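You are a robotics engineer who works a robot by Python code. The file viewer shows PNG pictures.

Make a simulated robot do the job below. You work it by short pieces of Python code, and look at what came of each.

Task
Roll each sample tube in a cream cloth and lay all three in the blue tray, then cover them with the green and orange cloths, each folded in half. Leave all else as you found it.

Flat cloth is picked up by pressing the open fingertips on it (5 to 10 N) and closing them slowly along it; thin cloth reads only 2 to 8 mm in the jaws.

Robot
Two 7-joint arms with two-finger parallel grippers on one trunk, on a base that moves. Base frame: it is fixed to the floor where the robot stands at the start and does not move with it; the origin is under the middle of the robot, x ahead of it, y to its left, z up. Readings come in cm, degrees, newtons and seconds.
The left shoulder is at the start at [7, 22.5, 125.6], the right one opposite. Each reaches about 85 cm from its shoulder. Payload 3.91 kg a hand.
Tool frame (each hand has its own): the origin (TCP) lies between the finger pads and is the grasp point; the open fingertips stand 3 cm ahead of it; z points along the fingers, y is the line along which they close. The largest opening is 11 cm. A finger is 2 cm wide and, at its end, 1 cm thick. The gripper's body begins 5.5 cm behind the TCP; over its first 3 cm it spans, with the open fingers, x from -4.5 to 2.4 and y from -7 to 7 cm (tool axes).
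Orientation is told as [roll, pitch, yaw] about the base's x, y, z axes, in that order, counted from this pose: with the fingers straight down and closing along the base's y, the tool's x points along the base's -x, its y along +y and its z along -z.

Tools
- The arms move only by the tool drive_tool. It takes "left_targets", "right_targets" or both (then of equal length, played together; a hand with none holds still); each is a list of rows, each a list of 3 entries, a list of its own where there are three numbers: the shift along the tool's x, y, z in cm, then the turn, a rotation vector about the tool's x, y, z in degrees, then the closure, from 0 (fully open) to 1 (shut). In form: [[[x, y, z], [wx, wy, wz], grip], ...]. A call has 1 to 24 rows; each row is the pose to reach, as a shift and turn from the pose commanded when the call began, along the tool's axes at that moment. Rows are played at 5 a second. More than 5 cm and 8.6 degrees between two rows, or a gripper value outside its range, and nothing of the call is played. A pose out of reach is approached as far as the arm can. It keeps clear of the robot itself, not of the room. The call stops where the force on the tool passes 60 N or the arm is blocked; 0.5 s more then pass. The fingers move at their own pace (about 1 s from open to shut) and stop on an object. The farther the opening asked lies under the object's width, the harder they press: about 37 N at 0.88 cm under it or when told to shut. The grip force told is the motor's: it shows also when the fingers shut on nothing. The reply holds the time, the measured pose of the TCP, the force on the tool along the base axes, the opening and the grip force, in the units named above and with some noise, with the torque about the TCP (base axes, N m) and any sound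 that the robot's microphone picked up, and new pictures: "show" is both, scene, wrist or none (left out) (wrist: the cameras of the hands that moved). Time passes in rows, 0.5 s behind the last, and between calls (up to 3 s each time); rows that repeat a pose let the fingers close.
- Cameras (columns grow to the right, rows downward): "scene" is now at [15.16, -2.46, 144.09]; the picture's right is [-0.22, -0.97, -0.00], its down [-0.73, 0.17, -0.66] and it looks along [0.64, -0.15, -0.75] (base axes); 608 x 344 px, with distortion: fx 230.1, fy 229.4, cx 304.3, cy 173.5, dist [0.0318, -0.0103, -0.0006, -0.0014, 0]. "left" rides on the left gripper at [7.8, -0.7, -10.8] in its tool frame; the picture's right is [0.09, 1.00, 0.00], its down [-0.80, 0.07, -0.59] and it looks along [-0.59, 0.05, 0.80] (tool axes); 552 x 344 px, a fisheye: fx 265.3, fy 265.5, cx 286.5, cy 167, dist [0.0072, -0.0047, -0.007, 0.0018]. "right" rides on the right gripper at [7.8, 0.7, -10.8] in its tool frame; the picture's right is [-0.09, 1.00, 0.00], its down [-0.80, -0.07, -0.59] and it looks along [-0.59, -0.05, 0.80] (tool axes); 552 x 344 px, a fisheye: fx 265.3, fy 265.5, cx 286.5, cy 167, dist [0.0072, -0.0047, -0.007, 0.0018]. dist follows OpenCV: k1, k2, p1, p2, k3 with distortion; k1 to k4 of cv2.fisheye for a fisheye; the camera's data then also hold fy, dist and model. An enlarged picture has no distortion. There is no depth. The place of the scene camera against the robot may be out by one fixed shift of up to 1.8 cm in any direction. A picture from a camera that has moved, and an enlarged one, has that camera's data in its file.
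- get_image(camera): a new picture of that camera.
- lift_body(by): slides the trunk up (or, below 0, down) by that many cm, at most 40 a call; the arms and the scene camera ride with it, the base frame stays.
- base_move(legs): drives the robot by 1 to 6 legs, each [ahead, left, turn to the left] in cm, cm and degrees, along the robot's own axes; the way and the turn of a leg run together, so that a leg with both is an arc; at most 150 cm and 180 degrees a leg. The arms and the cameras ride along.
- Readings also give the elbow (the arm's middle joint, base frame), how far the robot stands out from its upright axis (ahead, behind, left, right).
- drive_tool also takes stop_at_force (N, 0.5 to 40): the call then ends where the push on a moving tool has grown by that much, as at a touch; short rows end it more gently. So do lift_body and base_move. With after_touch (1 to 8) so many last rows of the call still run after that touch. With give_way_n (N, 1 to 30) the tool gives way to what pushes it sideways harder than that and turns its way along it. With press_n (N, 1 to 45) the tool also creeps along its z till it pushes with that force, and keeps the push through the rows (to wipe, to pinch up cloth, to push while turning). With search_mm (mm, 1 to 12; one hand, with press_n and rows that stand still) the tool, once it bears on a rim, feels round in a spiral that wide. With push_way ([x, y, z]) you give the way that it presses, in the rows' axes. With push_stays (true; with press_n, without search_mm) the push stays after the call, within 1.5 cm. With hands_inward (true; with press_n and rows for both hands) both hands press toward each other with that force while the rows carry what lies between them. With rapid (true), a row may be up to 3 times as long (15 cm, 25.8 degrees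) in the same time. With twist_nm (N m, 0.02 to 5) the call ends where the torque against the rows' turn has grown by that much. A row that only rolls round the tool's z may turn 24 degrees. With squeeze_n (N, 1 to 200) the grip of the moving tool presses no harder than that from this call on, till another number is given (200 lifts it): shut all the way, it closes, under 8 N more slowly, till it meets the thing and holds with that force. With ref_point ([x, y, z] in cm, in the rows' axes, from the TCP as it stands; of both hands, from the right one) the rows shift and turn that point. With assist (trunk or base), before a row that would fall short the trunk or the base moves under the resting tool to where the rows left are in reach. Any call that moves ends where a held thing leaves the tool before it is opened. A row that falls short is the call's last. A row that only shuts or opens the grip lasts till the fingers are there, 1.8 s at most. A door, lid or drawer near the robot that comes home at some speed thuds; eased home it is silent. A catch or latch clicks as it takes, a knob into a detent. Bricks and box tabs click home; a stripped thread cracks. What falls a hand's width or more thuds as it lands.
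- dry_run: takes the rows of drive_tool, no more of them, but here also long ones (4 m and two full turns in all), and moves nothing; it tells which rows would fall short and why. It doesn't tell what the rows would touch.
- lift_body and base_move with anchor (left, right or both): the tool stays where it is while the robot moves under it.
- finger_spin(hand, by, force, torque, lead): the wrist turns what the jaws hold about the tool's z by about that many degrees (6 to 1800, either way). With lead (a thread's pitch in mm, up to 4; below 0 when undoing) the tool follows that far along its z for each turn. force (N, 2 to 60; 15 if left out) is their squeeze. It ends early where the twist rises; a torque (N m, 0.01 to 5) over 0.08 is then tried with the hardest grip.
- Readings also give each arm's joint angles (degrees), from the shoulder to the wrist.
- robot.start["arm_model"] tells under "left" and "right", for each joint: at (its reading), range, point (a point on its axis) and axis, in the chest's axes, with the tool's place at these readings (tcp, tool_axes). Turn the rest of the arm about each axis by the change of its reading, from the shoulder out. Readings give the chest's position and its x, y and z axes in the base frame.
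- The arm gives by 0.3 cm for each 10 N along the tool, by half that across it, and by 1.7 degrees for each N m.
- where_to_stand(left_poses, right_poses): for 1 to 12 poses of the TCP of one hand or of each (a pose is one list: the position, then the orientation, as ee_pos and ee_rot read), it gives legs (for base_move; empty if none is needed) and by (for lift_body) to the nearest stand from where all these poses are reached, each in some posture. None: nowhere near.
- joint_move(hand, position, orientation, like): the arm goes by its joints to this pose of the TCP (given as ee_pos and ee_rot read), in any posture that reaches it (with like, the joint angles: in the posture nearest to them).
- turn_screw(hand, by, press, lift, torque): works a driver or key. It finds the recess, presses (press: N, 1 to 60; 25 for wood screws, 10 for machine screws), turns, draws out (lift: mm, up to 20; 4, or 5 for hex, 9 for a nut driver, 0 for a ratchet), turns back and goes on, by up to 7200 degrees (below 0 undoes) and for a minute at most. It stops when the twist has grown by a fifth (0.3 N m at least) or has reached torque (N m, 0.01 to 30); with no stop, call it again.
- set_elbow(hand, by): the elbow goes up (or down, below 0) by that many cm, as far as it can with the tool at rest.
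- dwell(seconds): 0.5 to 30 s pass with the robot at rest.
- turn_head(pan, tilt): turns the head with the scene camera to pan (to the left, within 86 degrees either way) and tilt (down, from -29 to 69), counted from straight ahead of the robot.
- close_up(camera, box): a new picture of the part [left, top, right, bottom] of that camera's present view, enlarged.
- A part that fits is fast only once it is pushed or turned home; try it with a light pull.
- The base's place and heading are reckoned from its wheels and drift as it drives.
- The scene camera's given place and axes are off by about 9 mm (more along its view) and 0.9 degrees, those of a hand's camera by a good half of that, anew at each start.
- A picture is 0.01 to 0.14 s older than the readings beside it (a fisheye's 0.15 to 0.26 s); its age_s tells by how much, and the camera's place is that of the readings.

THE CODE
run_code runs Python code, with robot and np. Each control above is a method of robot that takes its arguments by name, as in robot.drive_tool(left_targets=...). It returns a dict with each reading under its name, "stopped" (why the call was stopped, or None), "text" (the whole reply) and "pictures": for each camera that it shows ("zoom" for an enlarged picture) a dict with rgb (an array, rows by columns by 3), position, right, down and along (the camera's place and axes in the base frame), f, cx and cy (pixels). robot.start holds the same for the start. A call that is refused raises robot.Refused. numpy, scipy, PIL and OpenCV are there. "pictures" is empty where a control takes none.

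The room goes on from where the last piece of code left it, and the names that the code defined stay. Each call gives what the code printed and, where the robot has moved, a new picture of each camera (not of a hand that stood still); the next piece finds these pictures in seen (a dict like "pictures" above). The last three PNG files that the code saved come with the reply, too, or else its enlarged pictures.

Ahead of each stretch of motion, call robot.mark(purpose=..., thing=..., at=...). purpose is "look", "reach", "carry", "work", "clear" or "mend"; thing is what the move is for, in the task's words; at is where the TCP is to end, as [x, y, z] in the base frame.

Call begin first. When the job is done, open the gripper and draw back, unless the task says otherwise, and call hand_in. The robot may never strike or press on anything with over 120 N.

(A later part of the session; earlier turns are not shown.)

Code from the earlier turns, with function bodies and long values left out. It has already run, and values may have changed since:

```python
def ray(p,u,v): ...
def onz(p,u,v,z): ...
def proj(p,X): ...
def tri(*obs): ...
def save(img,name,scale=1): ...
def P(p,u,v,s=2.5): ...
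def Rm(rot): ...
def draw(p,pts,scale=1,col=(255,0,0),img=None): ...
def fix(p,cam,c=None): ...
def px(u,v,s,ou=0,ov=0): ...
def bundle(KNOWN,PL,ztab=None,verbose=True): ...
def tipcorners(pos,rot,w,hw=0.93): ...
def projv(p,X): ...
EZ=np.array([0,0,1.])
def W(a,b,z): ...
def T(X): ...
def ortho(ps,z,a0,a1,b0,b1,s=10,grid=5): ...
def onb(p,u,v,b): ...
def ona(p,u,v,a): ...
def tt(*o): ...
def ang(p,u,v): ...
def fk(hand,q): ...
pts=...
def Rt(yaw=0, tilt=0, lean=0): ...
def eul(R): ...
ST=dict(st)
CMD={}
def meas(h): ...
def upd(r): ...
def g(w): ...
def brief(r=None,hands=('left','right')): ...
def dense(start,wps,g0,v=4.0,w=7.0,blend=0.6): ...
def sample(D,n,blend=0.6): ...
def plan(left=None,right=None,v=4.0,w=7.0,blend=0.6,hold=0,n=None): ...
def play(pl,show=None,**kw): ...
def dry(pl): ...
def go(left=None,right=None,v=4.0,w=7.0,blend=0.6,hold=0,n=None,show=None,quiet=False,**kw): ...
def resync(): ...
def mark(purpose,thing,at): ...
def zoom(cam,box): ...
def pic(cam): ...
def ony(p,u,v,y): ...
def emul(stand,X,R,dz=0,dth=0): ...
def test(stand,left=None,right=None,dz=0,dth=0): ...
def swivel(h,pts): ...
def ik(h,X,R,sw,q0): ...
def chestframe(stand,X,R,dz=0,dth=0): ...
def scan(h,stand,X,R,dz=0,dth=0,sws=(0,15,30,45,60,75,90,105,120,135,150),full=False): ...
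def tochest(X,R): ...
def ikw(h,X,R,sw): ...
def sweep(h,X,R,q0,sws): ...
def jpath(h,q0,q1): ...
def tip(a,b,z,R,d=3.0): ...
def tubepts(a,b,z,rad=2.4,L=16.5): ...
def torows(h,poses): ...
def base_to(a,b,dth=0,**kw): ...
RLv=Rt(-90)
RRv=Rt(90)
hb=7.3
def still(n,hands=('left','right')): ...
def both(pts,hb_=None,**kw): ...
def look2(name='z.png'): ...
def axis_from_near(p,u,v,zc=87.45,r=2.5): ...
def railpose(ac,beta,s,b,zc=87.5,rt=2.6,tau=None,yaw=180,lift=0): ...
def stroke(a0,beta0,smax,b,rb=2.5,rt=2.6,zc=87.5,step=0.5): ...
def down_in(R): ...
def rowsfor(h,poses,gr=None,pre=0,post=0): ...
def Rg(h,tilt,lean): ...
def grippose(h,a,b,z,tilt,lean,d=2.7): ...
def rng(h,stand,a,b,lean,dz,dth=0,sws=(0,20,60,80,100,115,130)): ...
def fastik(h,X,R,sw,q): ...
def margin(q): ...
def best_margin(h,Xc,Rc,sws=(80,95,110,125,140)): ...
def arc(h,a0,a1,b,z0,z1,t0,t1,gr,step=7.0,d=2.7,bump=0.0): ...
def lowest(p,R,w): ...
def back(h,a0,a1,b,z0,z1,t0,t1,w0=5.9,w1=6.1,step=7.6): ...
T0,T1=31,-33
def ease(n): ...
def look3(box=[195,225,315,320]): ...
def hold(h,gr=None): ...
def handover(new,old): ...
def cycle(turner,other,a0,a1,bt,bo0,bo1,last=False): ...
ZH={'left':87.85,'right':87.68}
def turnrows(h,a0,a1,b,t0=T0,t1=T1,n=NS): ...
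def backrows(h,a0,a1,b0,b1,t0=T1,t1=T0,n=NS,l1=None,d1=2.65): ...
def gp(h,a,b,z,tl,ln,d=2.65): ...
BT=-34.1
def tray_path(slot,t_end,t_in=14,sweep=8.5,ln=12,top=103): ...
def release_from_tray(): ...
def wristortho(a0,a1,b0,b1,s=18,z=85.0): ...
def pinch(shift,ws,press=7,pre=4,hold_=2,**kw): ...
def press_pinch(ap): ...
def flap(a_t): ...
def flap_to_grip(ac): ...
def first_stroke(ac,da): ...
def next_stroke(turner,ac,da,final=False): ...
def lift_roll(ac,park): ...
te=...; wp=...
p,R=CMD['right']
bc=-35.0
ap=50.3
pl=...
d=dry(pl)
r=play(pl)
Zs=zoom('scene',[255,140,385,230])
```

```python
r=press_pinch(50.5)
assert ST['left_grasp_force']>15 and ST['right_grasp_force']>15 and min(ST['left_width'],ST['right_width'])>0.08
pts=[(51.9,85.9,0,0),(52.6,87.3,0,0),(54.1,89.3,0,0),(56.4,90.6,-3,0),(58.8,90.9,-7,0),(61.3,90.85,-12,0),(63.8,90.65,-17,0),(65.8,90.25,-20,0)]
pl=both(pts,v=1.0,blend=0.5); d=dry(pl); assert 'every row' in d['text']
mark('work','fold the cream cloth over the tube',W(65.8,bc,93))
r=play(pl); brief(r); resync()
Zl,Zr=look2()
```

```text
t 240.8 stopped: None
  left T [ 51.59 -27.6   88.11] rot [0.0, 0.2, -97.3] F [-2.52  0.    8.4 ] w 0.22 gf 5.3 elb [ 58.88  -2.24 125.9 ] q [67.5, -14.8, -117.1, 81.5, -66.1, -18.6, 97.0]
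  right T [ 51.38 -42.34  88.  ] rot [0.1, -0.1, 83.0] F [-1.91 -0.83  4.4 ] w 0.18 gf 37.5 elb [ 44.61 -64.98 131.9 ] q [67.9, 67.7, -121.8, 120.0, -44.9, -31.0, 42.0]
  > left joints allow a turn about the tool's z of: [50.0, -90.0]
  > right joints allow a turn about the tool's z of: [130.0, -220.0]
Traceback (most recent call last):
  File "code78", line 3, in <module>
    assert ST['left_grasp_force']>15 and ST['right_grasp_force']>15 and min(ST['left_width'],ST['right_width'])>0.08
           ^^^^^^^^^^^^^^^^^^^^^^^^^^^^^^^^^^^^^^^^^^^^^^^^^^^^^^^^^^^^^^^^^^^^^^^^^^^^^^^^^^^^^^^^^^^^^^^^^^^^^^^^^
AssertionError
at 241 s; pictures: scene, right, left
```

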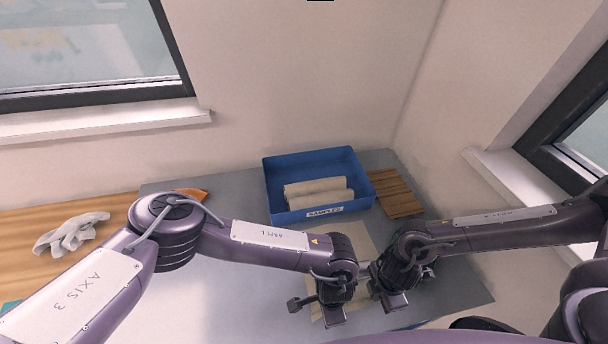

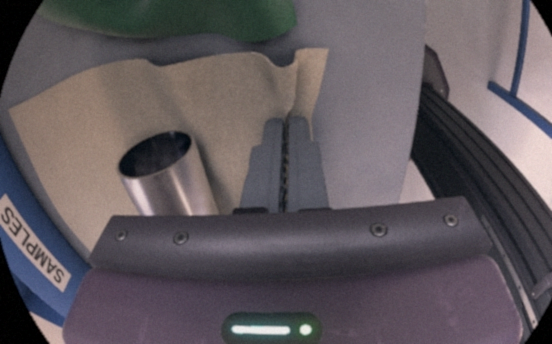

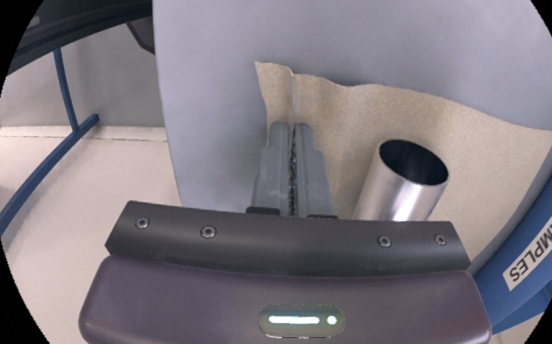

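```python
pts=[(51.9,85.9,0,0),(52.6,87.3,0,0),(54.1,89.3,0,0),(56.4,90.6,-3,0),(58.8,90.9,-7,0),(61.3,90.85,-12,0),(63.8,90.65,-17,0),(65.8,90.25,-20,0)]
pl=both(pts,v=1.0,blend=0.5); d=dry(pl); assert 'every row' in d['text']
mark('work','fold the cream cloth over the tube',W(65.8,bc,93))
r=play(pl); brief(r); resync()
Zl,Zr=look2()
```

```text
dry(21 rows): left hand would fall short: row 20, 21 (row 20: the arm would meet the robot's body; short by 0.9 cm and 1.0 degrees; the last pose is in reach with the trunk moved by -5.0 cm; with assist the robot looks for a place from which the rows are in reach)
Traceback (most recent call last):
  File "code79", line 3, in <module>
    pl=both(pts,v=1.0,blend=0.5); d=dry(pl); assert 'every row' in d['text']
                                                    ^^^^^^^^^^^^^^^^^^^^^^^^
AssertionError
at 241 s; pictures: scene
```

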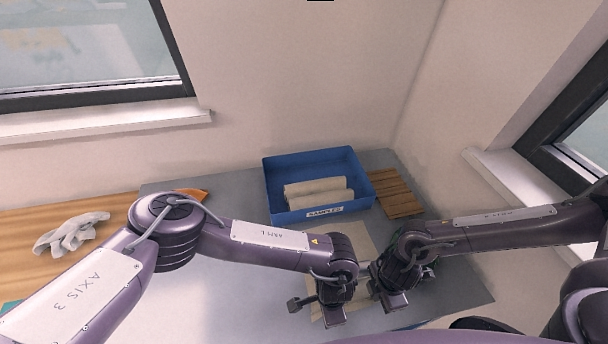

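```python
for k in (0.75,0.55,0.3):
    pl=both([(a,z,tl*k,w) for a,z,tl,w in pts],v=1.0,blend=0.5); d=dry(pl)
    if 'every row' in d['text']: break
else: raise Exception('no')
print(k)
mark('work','fold the cream cloth over the tube',W(65.8,bc,93))
r=play(pl); brief(r); resync()
Zl,Zr=look2()
```

```text
dry(20 rows): every row is in reach
0.75
t 245.9 stopped: None
  left T [ 66.61 -27.55  93.03] rot [-14.6, 0.2, -96.5] F [ 0.52 -1.85  0.4 ] w 0.18 gf 5.1 elb [ 59.5   -4.08 129.4 ] q [74.4, -18.3, -110.3, 47.2, -74.4, 12.4, 67.6]
  right T [ 66.72 -42.28  92.96] rot [14.8, 0.2, 83.4] F [ 0.11 -0.09 -0.8 ] w 0.18 gf 37.2 elb [ 54.31 -58.48 132.9 ] q [79.5, 46.8, -111.4, 90.1, -71.9, 2.5, 43.2]
  > left joints allow a turn about the tool's z of: [70.0, -110.0]
  > right joints allow a turn about the tool's z of: [130.0, -220.0]
at 246 s; pictures: scene, right, left, z.png
```

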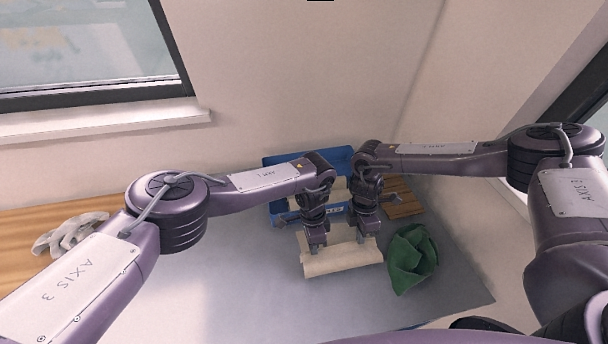

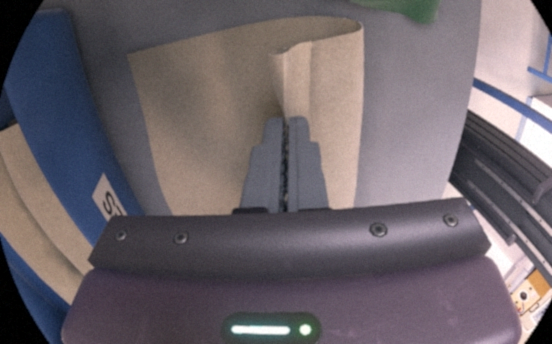

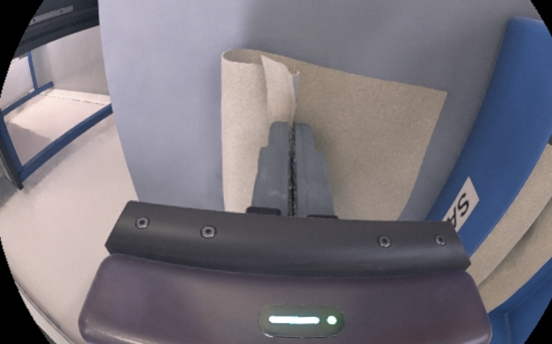

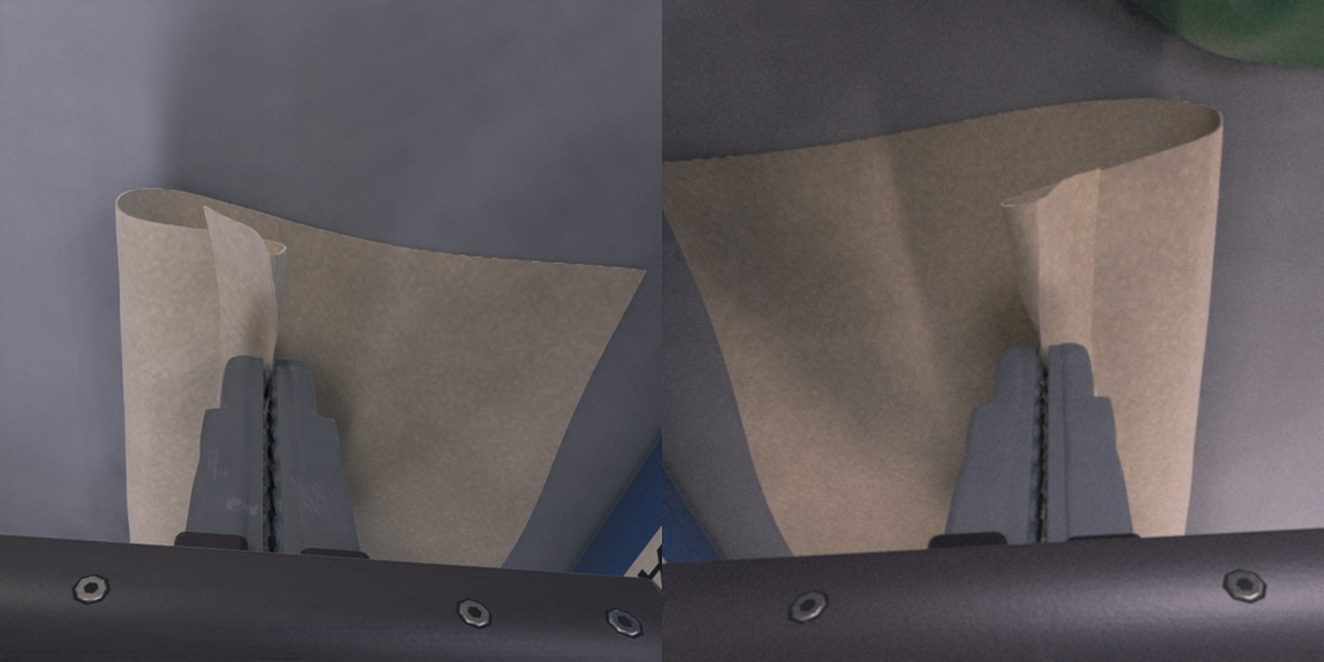

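```python
aL=axis_from_near(Zl,*px(126,480,1.2)); aR=axis_from_near(Zr,*px(1190,480,1.2,552)); print(aL,aR)
ac=float((aL[0]+aR[0])/2)-0.15
flap_to_grip(ac)
Zl=zoom('left',[130,0,450,230]); Zr=zoom('right',[130,0,450,230])
save(np.hstack([draw(Zl,tubepts(ac,bc,87.5,2.5)),draw(Zr,tubepts(ac,bc,87.5,2.5))]),'z.png',1.2)
for a1 in (63,61.5,60):
    Lp=gp('left',a1,bc+4.5,ZH['left'],T0,25)+(g(6),)
    full={'right':[gp('right',ac,bc,87.7,T0,25)+(g(6),)]+turnrows('right',ac,a1,bc)[2::3]+backrows('right',a1,a1,bc,bc)[1::2]+turnrows('right',a1,a1,bc)[2::3]+backrows('right',a1,a1,bc,bc,t1=22,l1=12,d1=2.2)[1::2],
          'left':[hold('left')]*3+[Lp]*2+turnrows('left',a1,a1,bc+4.5)[1::2]+backrows('left',a1,a1,bc+4.5,bc+4.5)[2::3]+turnrows('left',a1,a1,bc+4.5)[1::2]}
    print(a1,end=' '); dry(full)
```

```text
(np.float64(62.53390225002638), np.float64(-34.90336053216048)) (np.float64(62.824135200663044), np.float64(-34.856257465933105))
dry(12 rows): every row is in reach
t 251.4 stopped: None
  left T [ 61.86 -25.85  95.65] rot [5.5, -24.9, -99.2] F [ 0.24 -1.18  0.3 ] w 7.7 gf 0.2 elb [ 60.67  13.18 128.1 ] q [72.2, 15.1, -106.7, 100.5, -44.5, -20.9, 73.4]
  right T [ 59.81 -37.5   92.26] rot [-33.3, -21.4, 96.7] F [0.41 1.66 0.7 ] w 6.66 gf 0.1 elb [ 38.42 -67.12 133.2 ] q [58.5, 79.8, -121.0, 121.5, 5.1, -15.5, 2.1]
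  > left joints allow a turn about the tool's z of: [280.0, -160.0]
  > right joints allow a turn about the tool's z of: [170.0, -170.0]
63 dry(21 rows): every row is in reach
61.5 dry(21 rows): every row is in reach
60 dry(21 rows): every row is in reach
at 251 s; pictures: scene, right, left, z.png
```

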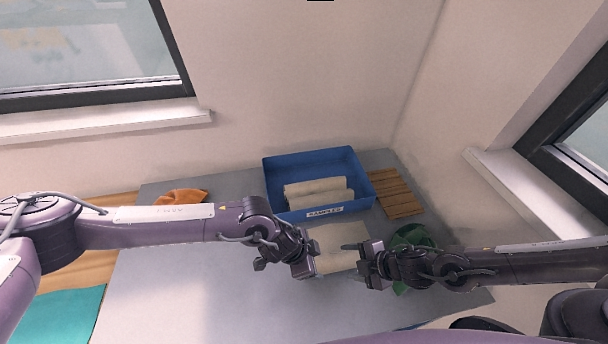

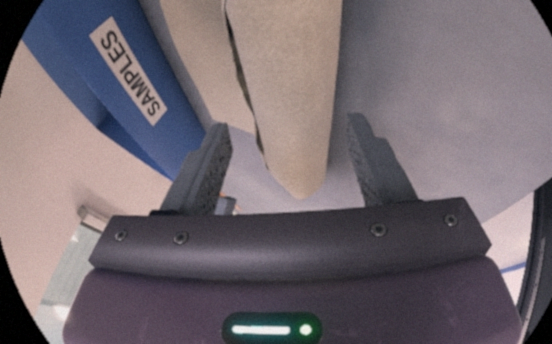

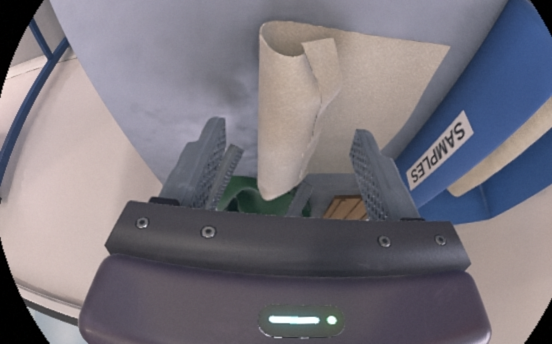

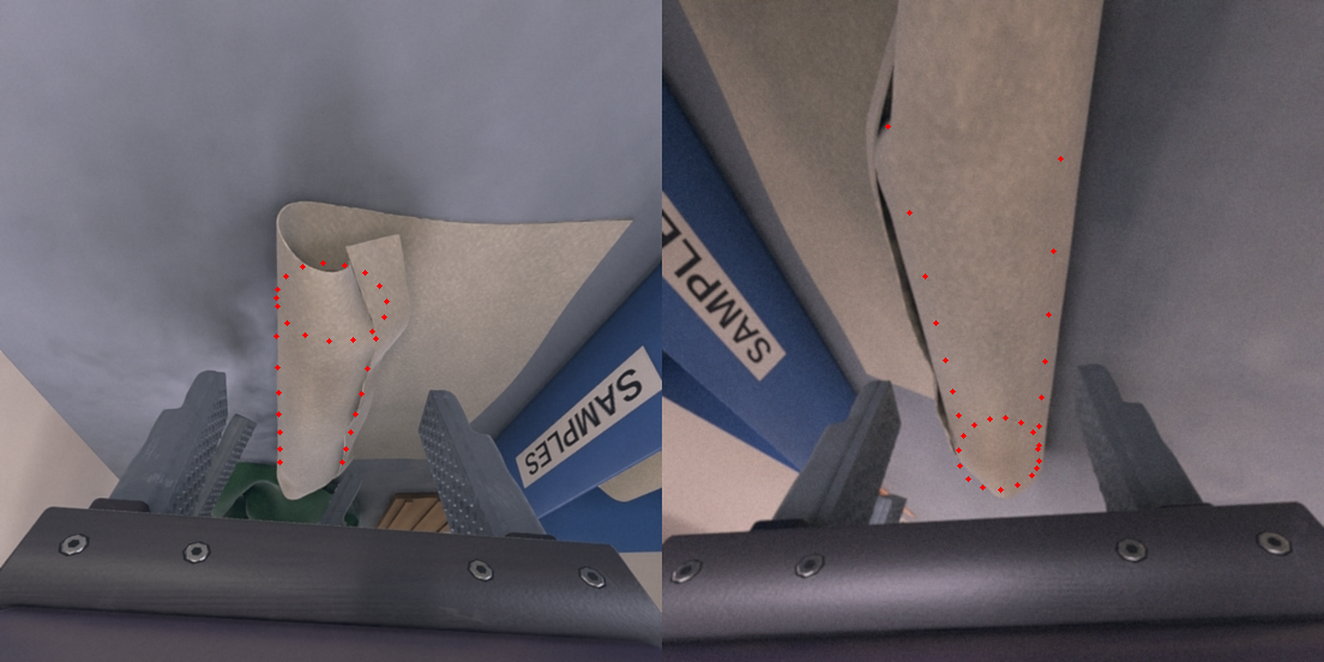

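```python
ac=first_stroke(ac+0.1,0.6)
ac=next_stroke('left',ac,0.0)
ac=next_stroke('right',ac,0.0)
Zl,Zr,Zs=look3([280,205,400,295])
save(ortho([Zs],85.0,52,78,bc-17,bc+17,s=24),'o.png')
```

```text
grip 5.03 37.0 [-0.6   0.83  1.7 ]
dry(12 rows): every row is in reach
t 257.2 stopped: None
  left T [ 61.98 -29.38  89.87] rot [33.3, -21.7, -110.3] F [-0.68 -0.18  2.5 ] w 6.22 gf 0.2 elb [ 60.4   7.  125.7] q [68.6, 2.8, -125.2, 94.6, -16.0, -48.2, 59.6]
  right T [ 64.58 -36.15  89.78] rot [35.8, -21.1, 68.5] F [1.37 0.36 0.2 ] w 4.96 gf 35.1 elb [ 56.06 -55.45 129.9 ] q [73.5, 39.2, -117.0, 72.6, -61.0, 37.7, 40.4]
  > left joints allow a turn about the tool's z of: [70.0, -250.0]
  > right joints allow a turn about the tool's z of: [140.0, -230.0]
dry(12 rows): every row is in reach
grip left 5.03 37.1
t 263.2 stopped: None
  left T [ 64.56 -29.45  89.8 ] rot [-35.8, -20.8, -82.4] F [-0.17 -1.13  1.  ] w 4.92 gf 33.2 elb [ 59.14   0.61 124.6 ] q [64.8, -9.0, -106.4, 43.7, -59.9, 31.8, 62.5]
  right T [ 61.93 -36.11  89.77] rot [-33.2, -21.3, 96.5] F [-0.17  0.58  2.2 ] w 6.07 gf 0.1 elb [ 41.7  -65.93 131.1 ] q [59.0, 72.1, -121.9, 115.8, 6.5, -16.8, 5.7]
  > left joints allow a turn about the tool's z of: [280.0, -140.0]
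  > right joints allow a turn about the tool's z of: [170.0, -180.0]
dry(12 rows): every row is in reach
grip right 5.0 36.8
t 268.7 stopped: None
  left T [ 62.02 -29.39  89.94] rot [33.3, -21.4, -110.4] F [-2.4   1.53  1.3 ] w 6.1 gf 0.1 elb [ 60.26   7.29 125.3 ] q [68.0, 3.5, -123.9, 94.9, -16.6, -48.6, 58.4]
  right T [ 64.58 -36.06  89.66] rot [35.7, -20.8, 68.9] F [ 1.62  0.8  -3.7 ] w 4.92 gf 34.3 elb [ 56.24 -55.23 130.1 ] q [74.4, 38.8, -118.4, 73.1, -60.1, 37.8, 41.3]
  > left joints allow a turn about the tool's z of: [80.0, -250.0]
  > right joints allow a turn about the tool's z of: [140.0, -230.0]
at 269 s; pictures: scene, right, left, z.png, s.png, o.png
```

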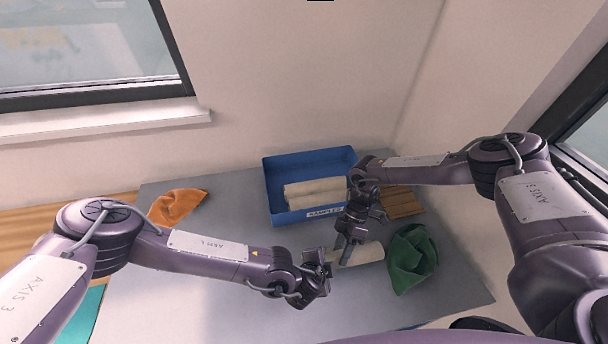

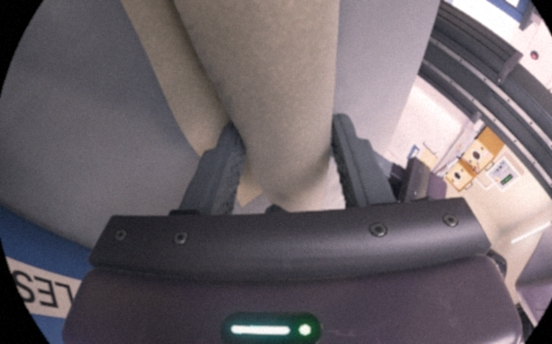

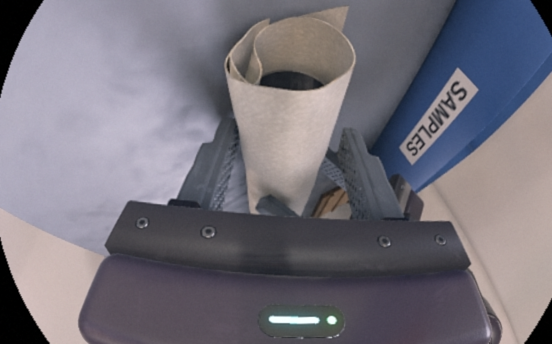

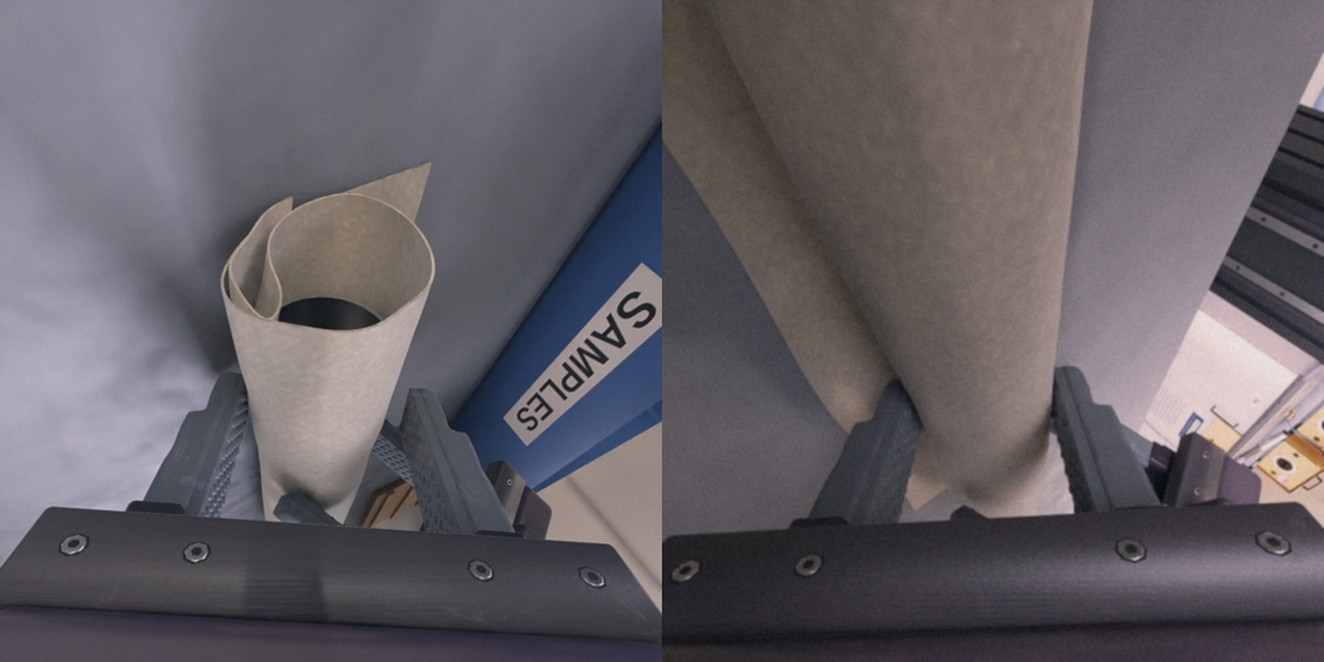

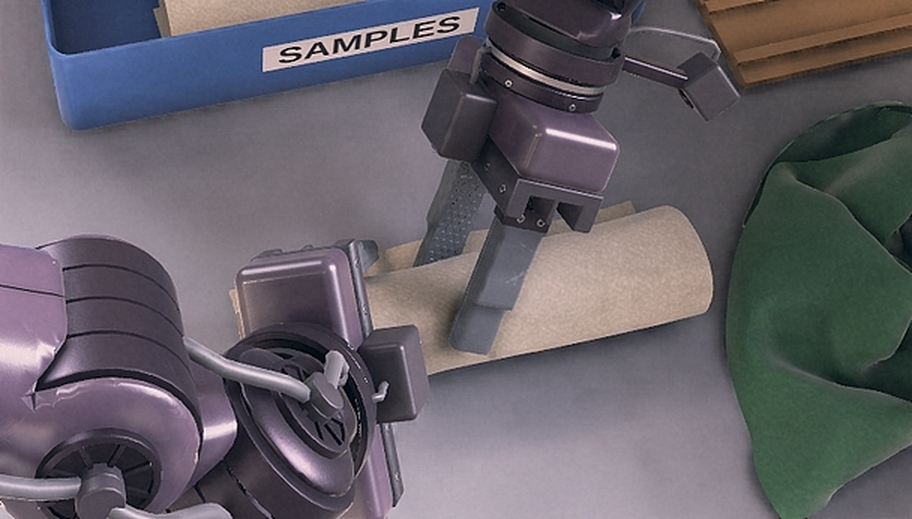

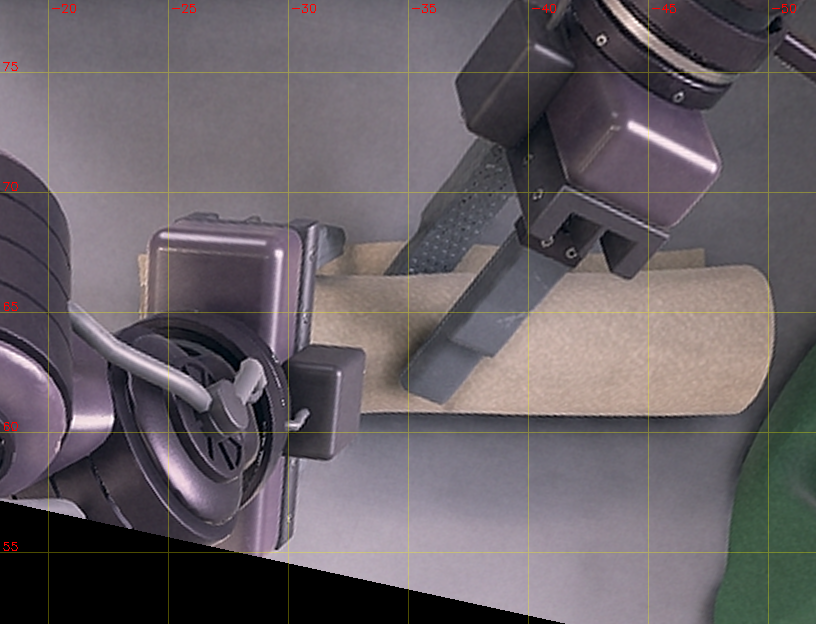

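```python
Tr=turnrows('left',ac,ac,bc+4.5,t1=-36,n=13); Bk=backrows('right',ac,ac,bc,bc,t1=27,l1=12,d1=2.35,n=13)
d=dry({'left':Tr,'right':Bk}); assert 'every row' in d['text']
handover('left','right')
mark('work','roll the tube in the cream cloth',Tr[-1][0])
r=play({'left':[hold('left')]+Tr,'right':[hold('right',g(5.7))]+Bk}); brief(r)
assert not r['stopped'] and ST['left_width']>4.7
handover('right','left')
p,R=CMD['left']; D3=2.35
mark('carry','rolled tube',W(92,BT,104))
pl=plan(left=[(p-R[:,2]*2.0,R,g(5.9),1.0),(p-R[:,2]*5,R,g(6.5)),(W(62,-12,102),Rt(-90,0,-5),g(5))],
    right=[gp('right',ac+0.2,bc,88.0,26,12,D3)+(None,0.25),gp('right',ac+1.2,bc,93,24,12,D3)+(None,2.0),gp('right',ac+7,bc,100,24,12,D3)+(None,3),gp('right',84,BT,101.5,26,12,D3)+(None,3.5),gp('right',97,BT,99.5,28,12,D3)+(None,3.0)])
pl={'left':[hold('left',g(5.7))]+pl['left'],'right':[hold('right')]+pl['right']}
d=dry(pl); assert 'every row' in d['text']
r=play(pl); brief(r)
for te in (6,10,14,18,22):
    wp=[gp('right',100.3,BT,96,28,12,D3)+(None,2.2),gp('right',100.6,BT,91,26,12,D3)+(None,1.8),gp('right',99.9,BT,89.6,(26+te)/2,12,D3)+(None,0.8),gp('right',98.9,BT,88.8,te,12,D3)+(None,0.6)]
    pl=plan(right=wp,blend=0.4,w=5); d=dry({'right':pl['right']+[gp('right',98.9,BT,87.7,te,12,D3)+(1.0,)]})
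    if 'every row' in d['text']: break
print(te)
Zs=zoom('scene',[255,125,385,215]); save(Zs['rgb'],'s.png',1.5)
```

```text
dry(13 rows): every row is in reach
grip left 5.03 37.1
t 274.1 stopped: None
  left T [ 64.77 -29.46  89.77] rot [-38.7, -20.0, -81.6] F [ 0.73 -1.02 -1.5 ] w 5.03 gf 36.4 elb [ 58.5   -1.58 124.6 ] q [64.5, -13.3, -108.9, 35.3, -62.6, 38.1, 59.7]
  right T [ 62.13 -35.52  89.79] rot [-27.5, -10.7, 88.6] F [-0.79  0.71  0.6 ] w 6.1 gf 0.0 elb [ 44.96 -64.53 130.8 ] q [65.3, 65.9, -124.1, 119.3, -4.2, -36.6, 16.9]
  > left joints allow a turn about the tool's z of: [280.0, -40.0]
  > right joints allow a turn about the tool's z of: [160.0, -200.0]
grip right 5.03 37.0
dry(19 rows): every row is in reach
t 280.8 stopped: None
  left T [ 62.01 -11.97 101.97] rot [-0.2, -5.4, -96.7] F [-0.21 -1.64 -1.4 ] w 5.0 gf 0.1 elb [ 60.55  18.4  135.  ] q [85.5, 25.7, -103.6, 113.9, -71.8, -9.8, 86.5]
  right T [ 95.93 -34.65 101.48] rot [-28.3, -10.4, 88.9] F [-1.22  1.77 -3.2 ] w 5.0 gf 35.5 elb [ 59.1  -52.27 134.1 ] q [83.6, 32.3, -105.7, 63.0, -40.5, -0.9, 29.9]
  > left joints allow a turn about the tool's z of: [280.0, -90.0]
  > right joints allow a turn about the tool's z of: [290.0, -230.0]
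dry(12 rows): right hand would fall short: row 8, 9, 10, 11, 12 (row 8: joint 3 at its end (1 is at the shoulder); short by 0.6 cm and 4.0 degrees; the last pose is in reach with the trunk moved by -15.0 cm; with assist the robot looks for a place from which the rows are in reach)
dry(12 rows): right hand would fall short: row 9, 10, 11, 12 (row 9: joint 3 at its end (1 is at the shoulder); short by 0.8 cm and 5.0 degrees; the last pose is in reach with the trunk moved by -10.0 cm; with assist the robot looks for a place from which the rows are in reach)
dry(12 rows): right hand would fall short: row 9, 10, 11, 12 (row 9: joint 3, 4 at its end (1 is at the shoulder); short by 0.5 cm and 3.0 degrees; the last pose is in reach with the trunk moved by -5.0 cm; with assist the robot looks for a place from which the rows are in reach)
dry(12 rows): right hand would fall short: row 12 (row 12: joint 3 at its end (1 is at the shoulder); short by 1.2 cm and 0.0 degrees; the last pose is in reach with the trunk moved by -15.0 cm; with assist the robot looks for a place from which the rows are in reach)
dry(12 rows): every row is in reach
22
at 281 s; pictures: scene, right, left, s.png
```

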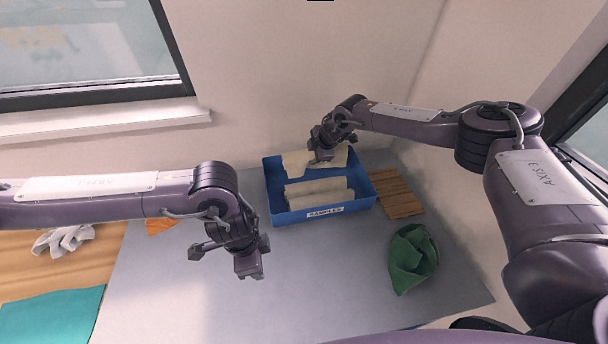

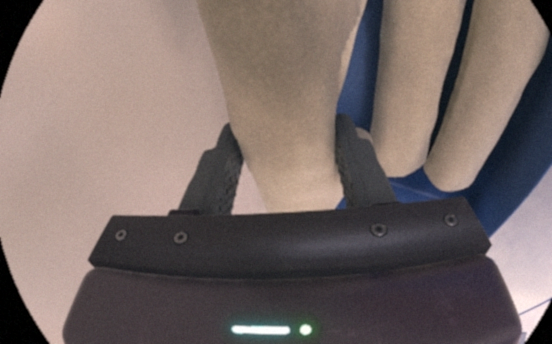

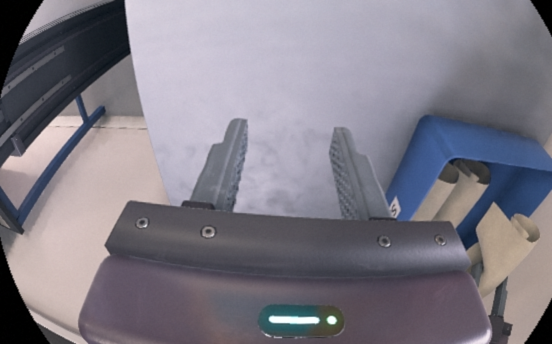

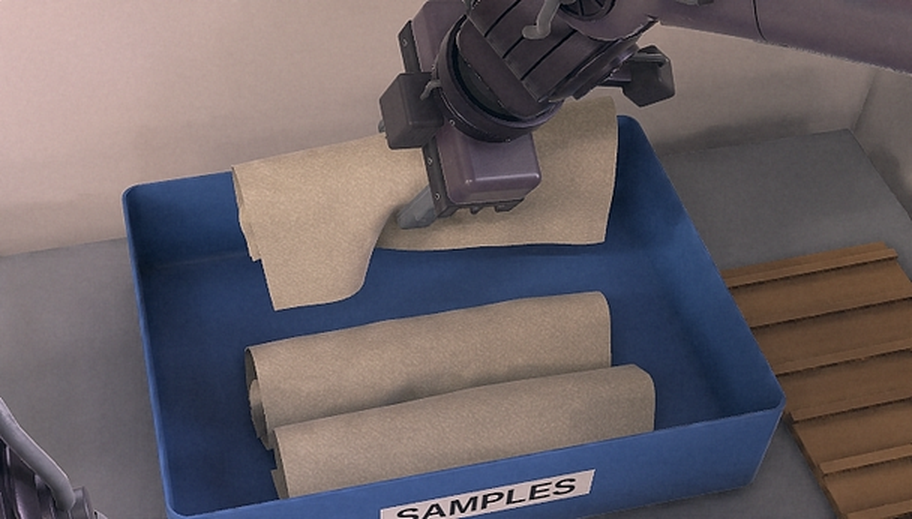

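```python
Zl=zoom('left',[420,130,552,300]); save(Zl['rgb'],'z.png',1.5)
L5=pic('left')
print('flare tip',tt((Zs,*px(275,308,1.5)),(L5,493,202)))
print('B far',axis_from_near(Zs,*px(450,314,1.5),zc=88,r=-2.6),'A far',axis_from_near(Zs,*px(480,388,1.5),zc=88,r=-2.6))
print('far floor line',T(onz(Zs,*px(190,259,1.5),85.3)),'far rim',T(onz(Zs,*px(180,177,1.5),93.1)),'near rim',T(onz(Zs,*px(400,476,1.5),93.1)))
p,R=meas('right'); print(T(p+R[:,2]*D3))
```

```text
flare tip (array([ 93.53, -24.67,  91.88]), [0.05, 0.05])
B far (np.float64(90.55403687654632), np.float64(-36.49379417006948)) A far (np.float64(84.32465329220442), np.float64(-36.80648934143171))
far floor line [104.85 -20.1   85.3 ] far rim [105.37 -20.17  93.1 ] near rim [ 78.96 -29.32  93.1 ]
[ 97.   -34.16  99.44]
at 281 s; pictures: z.png
```

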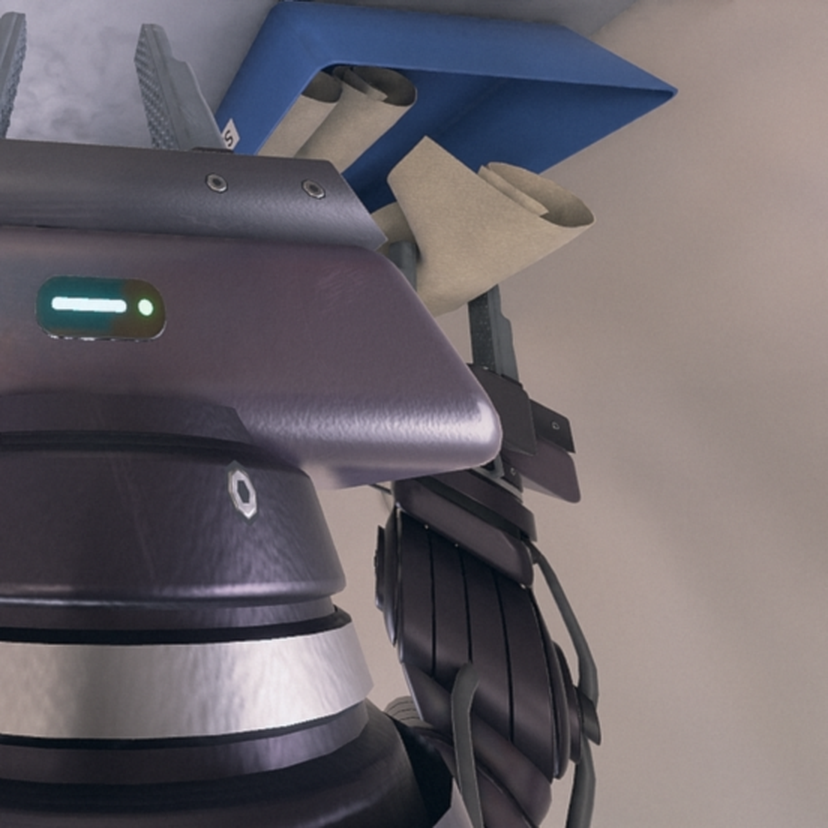

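```python
for te in (14,17,20,23):
    wp=[gp('right',100.6,BT,96.5,28,12,D3)+(None,2.2),gp('right',100.9,BT,92.3,28,12,D3)+(None,1.6),gp('right',99.2,BT,90.6,(28+te)/2,12,D3)+(None,0.8),gp('right',97.9,BT,88.9,te,12,D3)+(None,0.7)]
    pl=plan(right=wp,blend=0.4,w=5); d=dry({'right':pl['right']+[gp('right',97.9,BT,87.7,te,12,D3)+(1.0,)]})
    if 'every row' in d['text']: break
else: raise Exception('no')
print(te)
mark('carry','rolled tube',wp[-1][0])
r=play(pl); brief(r,['right'])
r=go(right=[gp('right',97.9,BT,87.7,te,12,D3)+(None,)],v=0.3,blend=0,stop_at_force=6)
p,R=meas('right'); print('centre',T(p+R[:,2]*D3))
Zl=zoom('left',[420,130,552,300]); save(Zl['rgb'],'z.png',1.3)
Zs=zoom('scene',[255,135,385,225]); save(Zs['rgb'],'s.png',1.5)
```

```text
dry(13 rows): right hand would fall short: row 12, 13 (row 12: joint 3 at its end (1 is at the shoulder); short by 0.3 cm and 1.0 degrees; the last pose is in reach with the trunk moved by -15.0 cm; with assist the robot looks for a place from which the rows are in reach)
dry(14 rows): every row is in reach
17
t 284.0 stopped: None
  right T [ 97.57 -34.66  90.95] rot [-17.1, -11.6, 86.4] F [ 0.03  0.61 -2.6 ] w 5.0 gf 35.1 elb [ 60.68 -37.58 126.1 ] q [70.3, 2.3, -134.6, 10.1, -29.6, 36.9, 42.2]
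  > right joints allow a turn about the tool's z of: [130.0, -230.0]
t 285.8 stopped: stopped in row 5 (right hand): the force on the tool changed by as much as was asked; the commanded pose now lies on the row's line, as far along as the tool got
  right T [ 97.56 -34.67  90.1 ] rot [-17.2, -11.8, 86.5] F [ 0.84 -0.3   1.3 ] w 5.0 gf 34.9 elb [ 60.4  -37.81 125.5 ] q [69.3, 2.3, -143.8, 10.4, -20.3, 39.9, 53.3]
  > right joints allow a turn about the tool's z of: [120.0, -230.0]
  > stopped in row 5 (right hand): the force on the tool changed by as much as was asked; the commanded pose now lies on the row's line, as far along as the tool got
centre [ 98.23 -34.17  87.9 ]
at 287 s; pictures: scene, right, z.png, s.png
```

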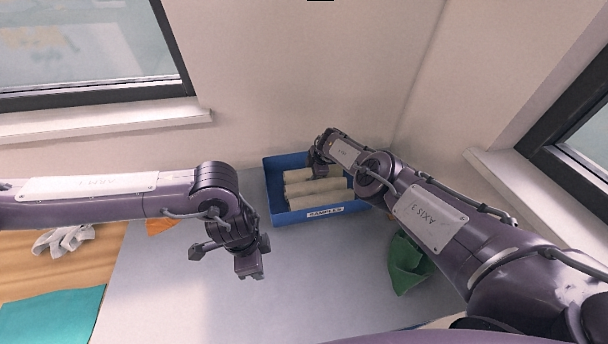

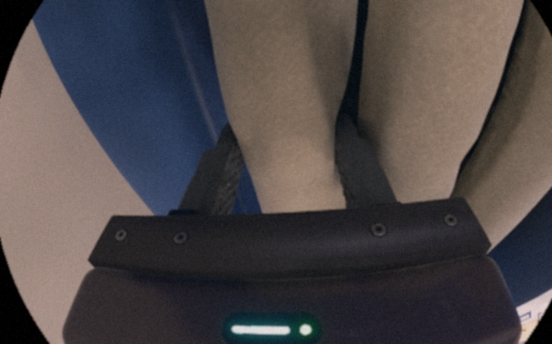

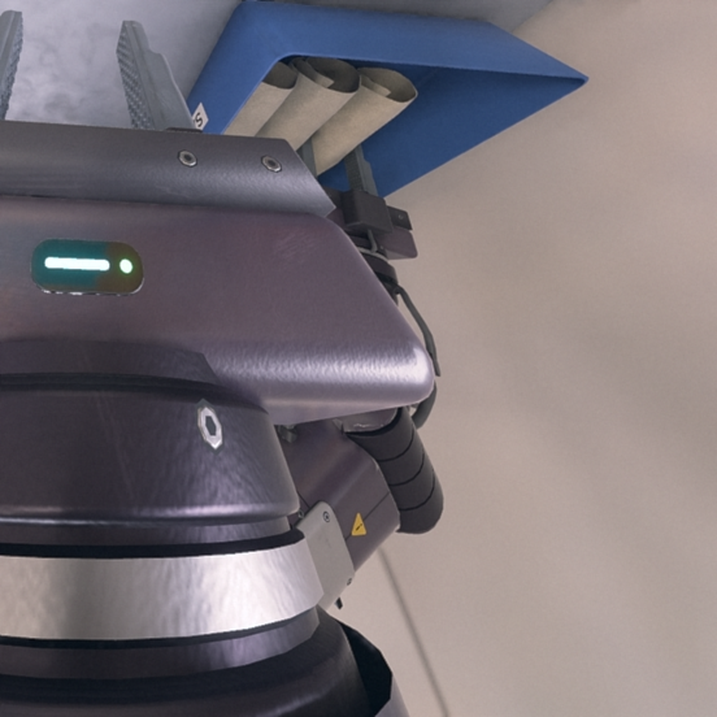

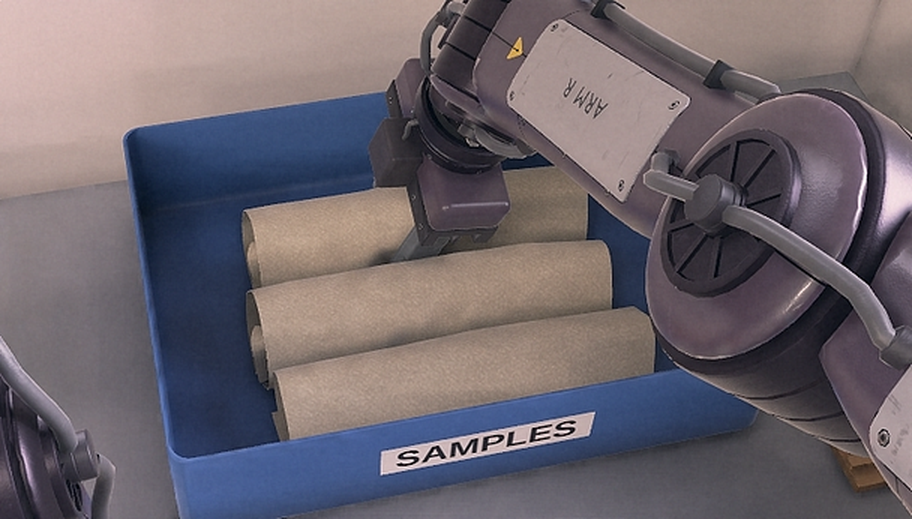

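```python
p,R=CMD['right']
mark('clear','rolled tube',p-R[:,2]*9)
r=play({'right':[(p,R,g(5.9))]})
Xg=W(64,-50,106)
pl=plan(right=[(p-R[:,2]*3.5,R,None,1.3),(p-R[:,2]*10,R,None,3),(W(82,-42,105),Rt(90,8,6),g(5)),(Xg,Rt(90,0,0),g(4))]); d=dry(pl); assert 'every row' in d['text']
mark('reach','green cloth',Xg)
r=play(pl); brief(r,['right'])
Zs=zoom('scene',[255,135,385,225]); save(Zs['rgb'],'s.png',1.5)
Zg=zoom('scene',[370,212,460,304]); Zr=zoom('right',[100,0,460,200]); save(Zg['rgb'],'g.png',2); save(Zr['rgb'],'r.png',1.6)
```

```text
dry(16 rows): every row is in reach
t 293.0 stopped: None
  right T [ 63.6  -50.01 106.16] rot [-0.3, 0.1, 83.4] F [-0.06 -1.22 -1.4 ] w 4.18 gf 0.1 elb [ 40.81 -66.94 138.2 ] q [100.2, 78.6, -111.0, 119.1, -79.1, -4.0, 39.7]
  > right joints allow a turn about the tool's z of: [130.0, -210.0]
at 293 s; pictures: scene, right, s.png, g.png, r.png
```

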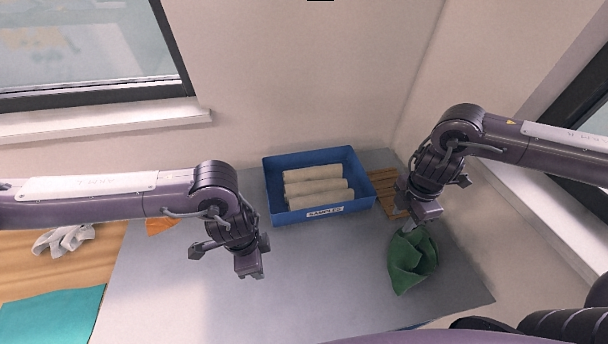

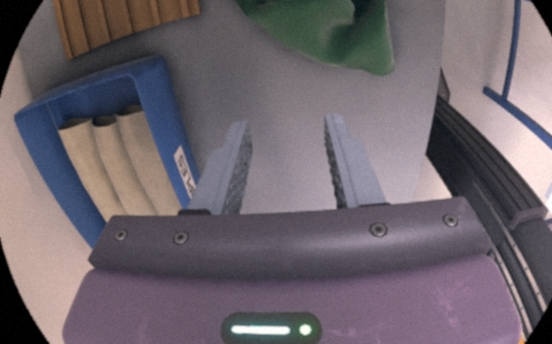

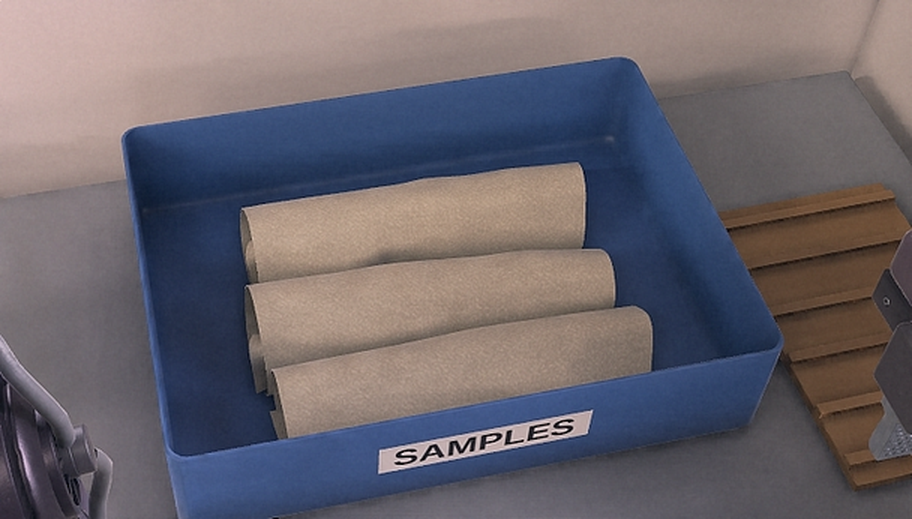

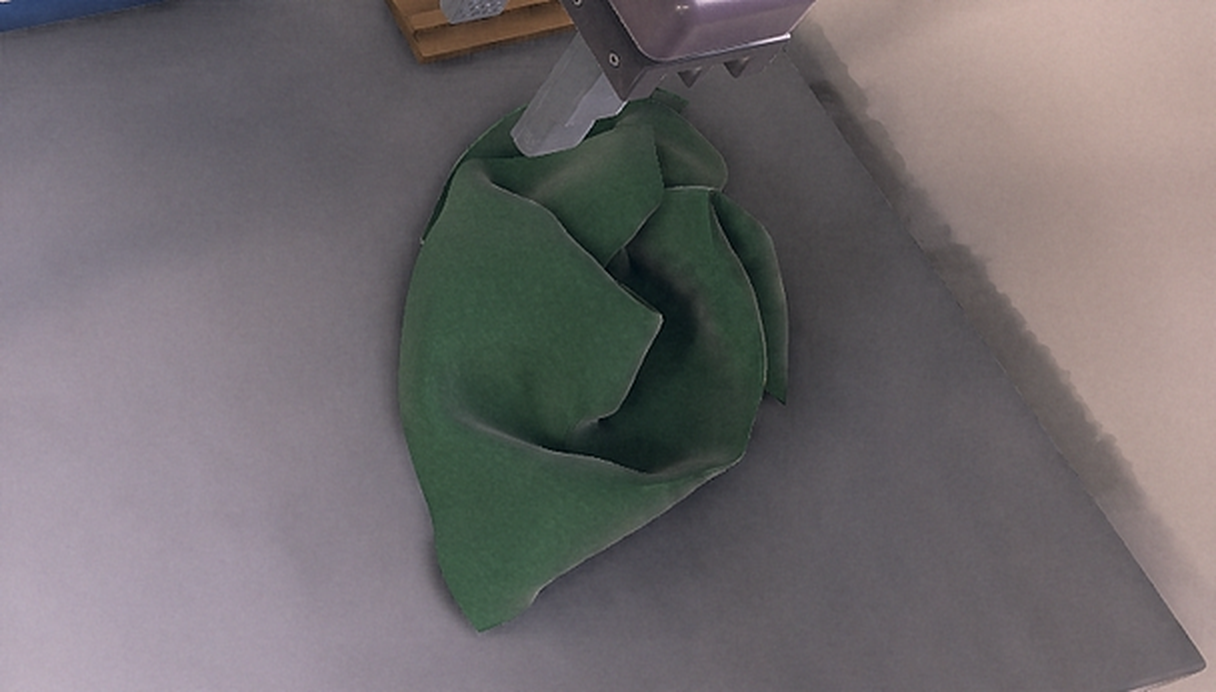

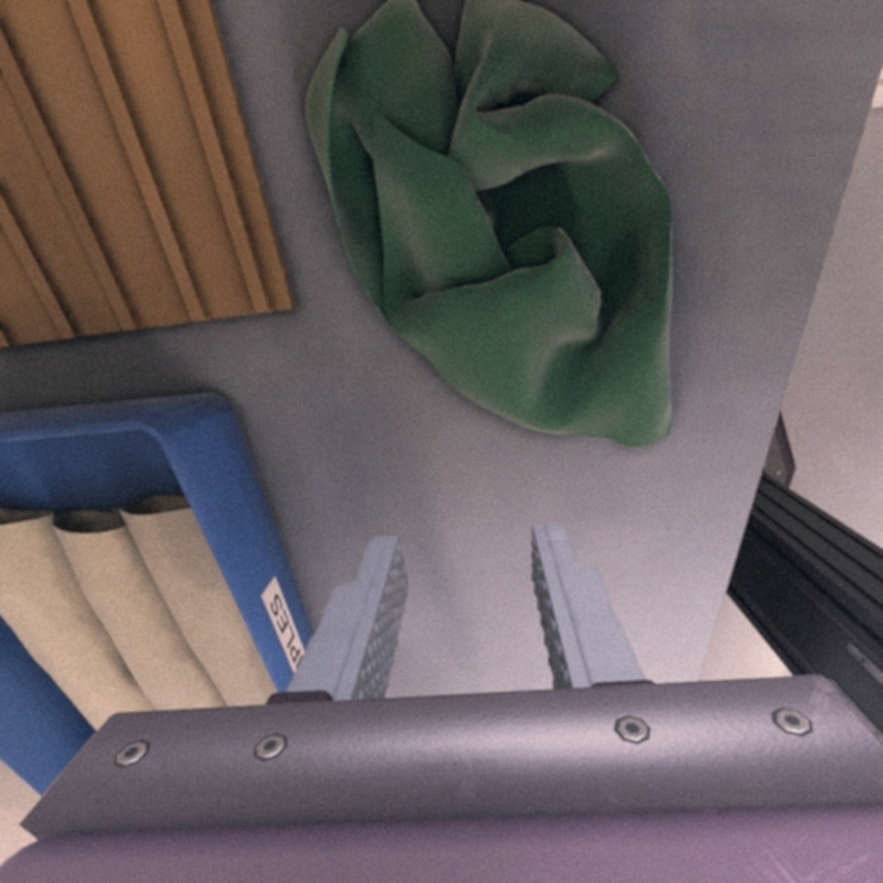

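```python
Za=zoom('right',[235,0,400,60]); Zb=zoom('right',[320,10,410,90]); Zc=zoom('scene',[380,258,435,302]); Zd=zoom('scene',[405,218,450,272])
print(Za['rgb'].shape,Zb['rgb'].shape,Zc['rgb'].shape,Zd['rgb'].shape)
def bright(im,gam=0.65): return (255*(im/255.)**gam).astype(np.uint8)
save(bright(np.hstack([Za['rgb'],Zb['rgb']])),'a.png',1.4); save(bright(np.vstack([Zc['rgb'],Zd['rgb']])),'b.png',1.7)
ZOr=zoom('scene',[135,175,225,245]); save(ZOr['rgb'],'c.png',1.4)
```

```text
(552, 552, 3) (552, 552, 3) (346, 608, 3) (346, 608, 3)
at 293 s; pictures: a.png, b.png, c.png
```

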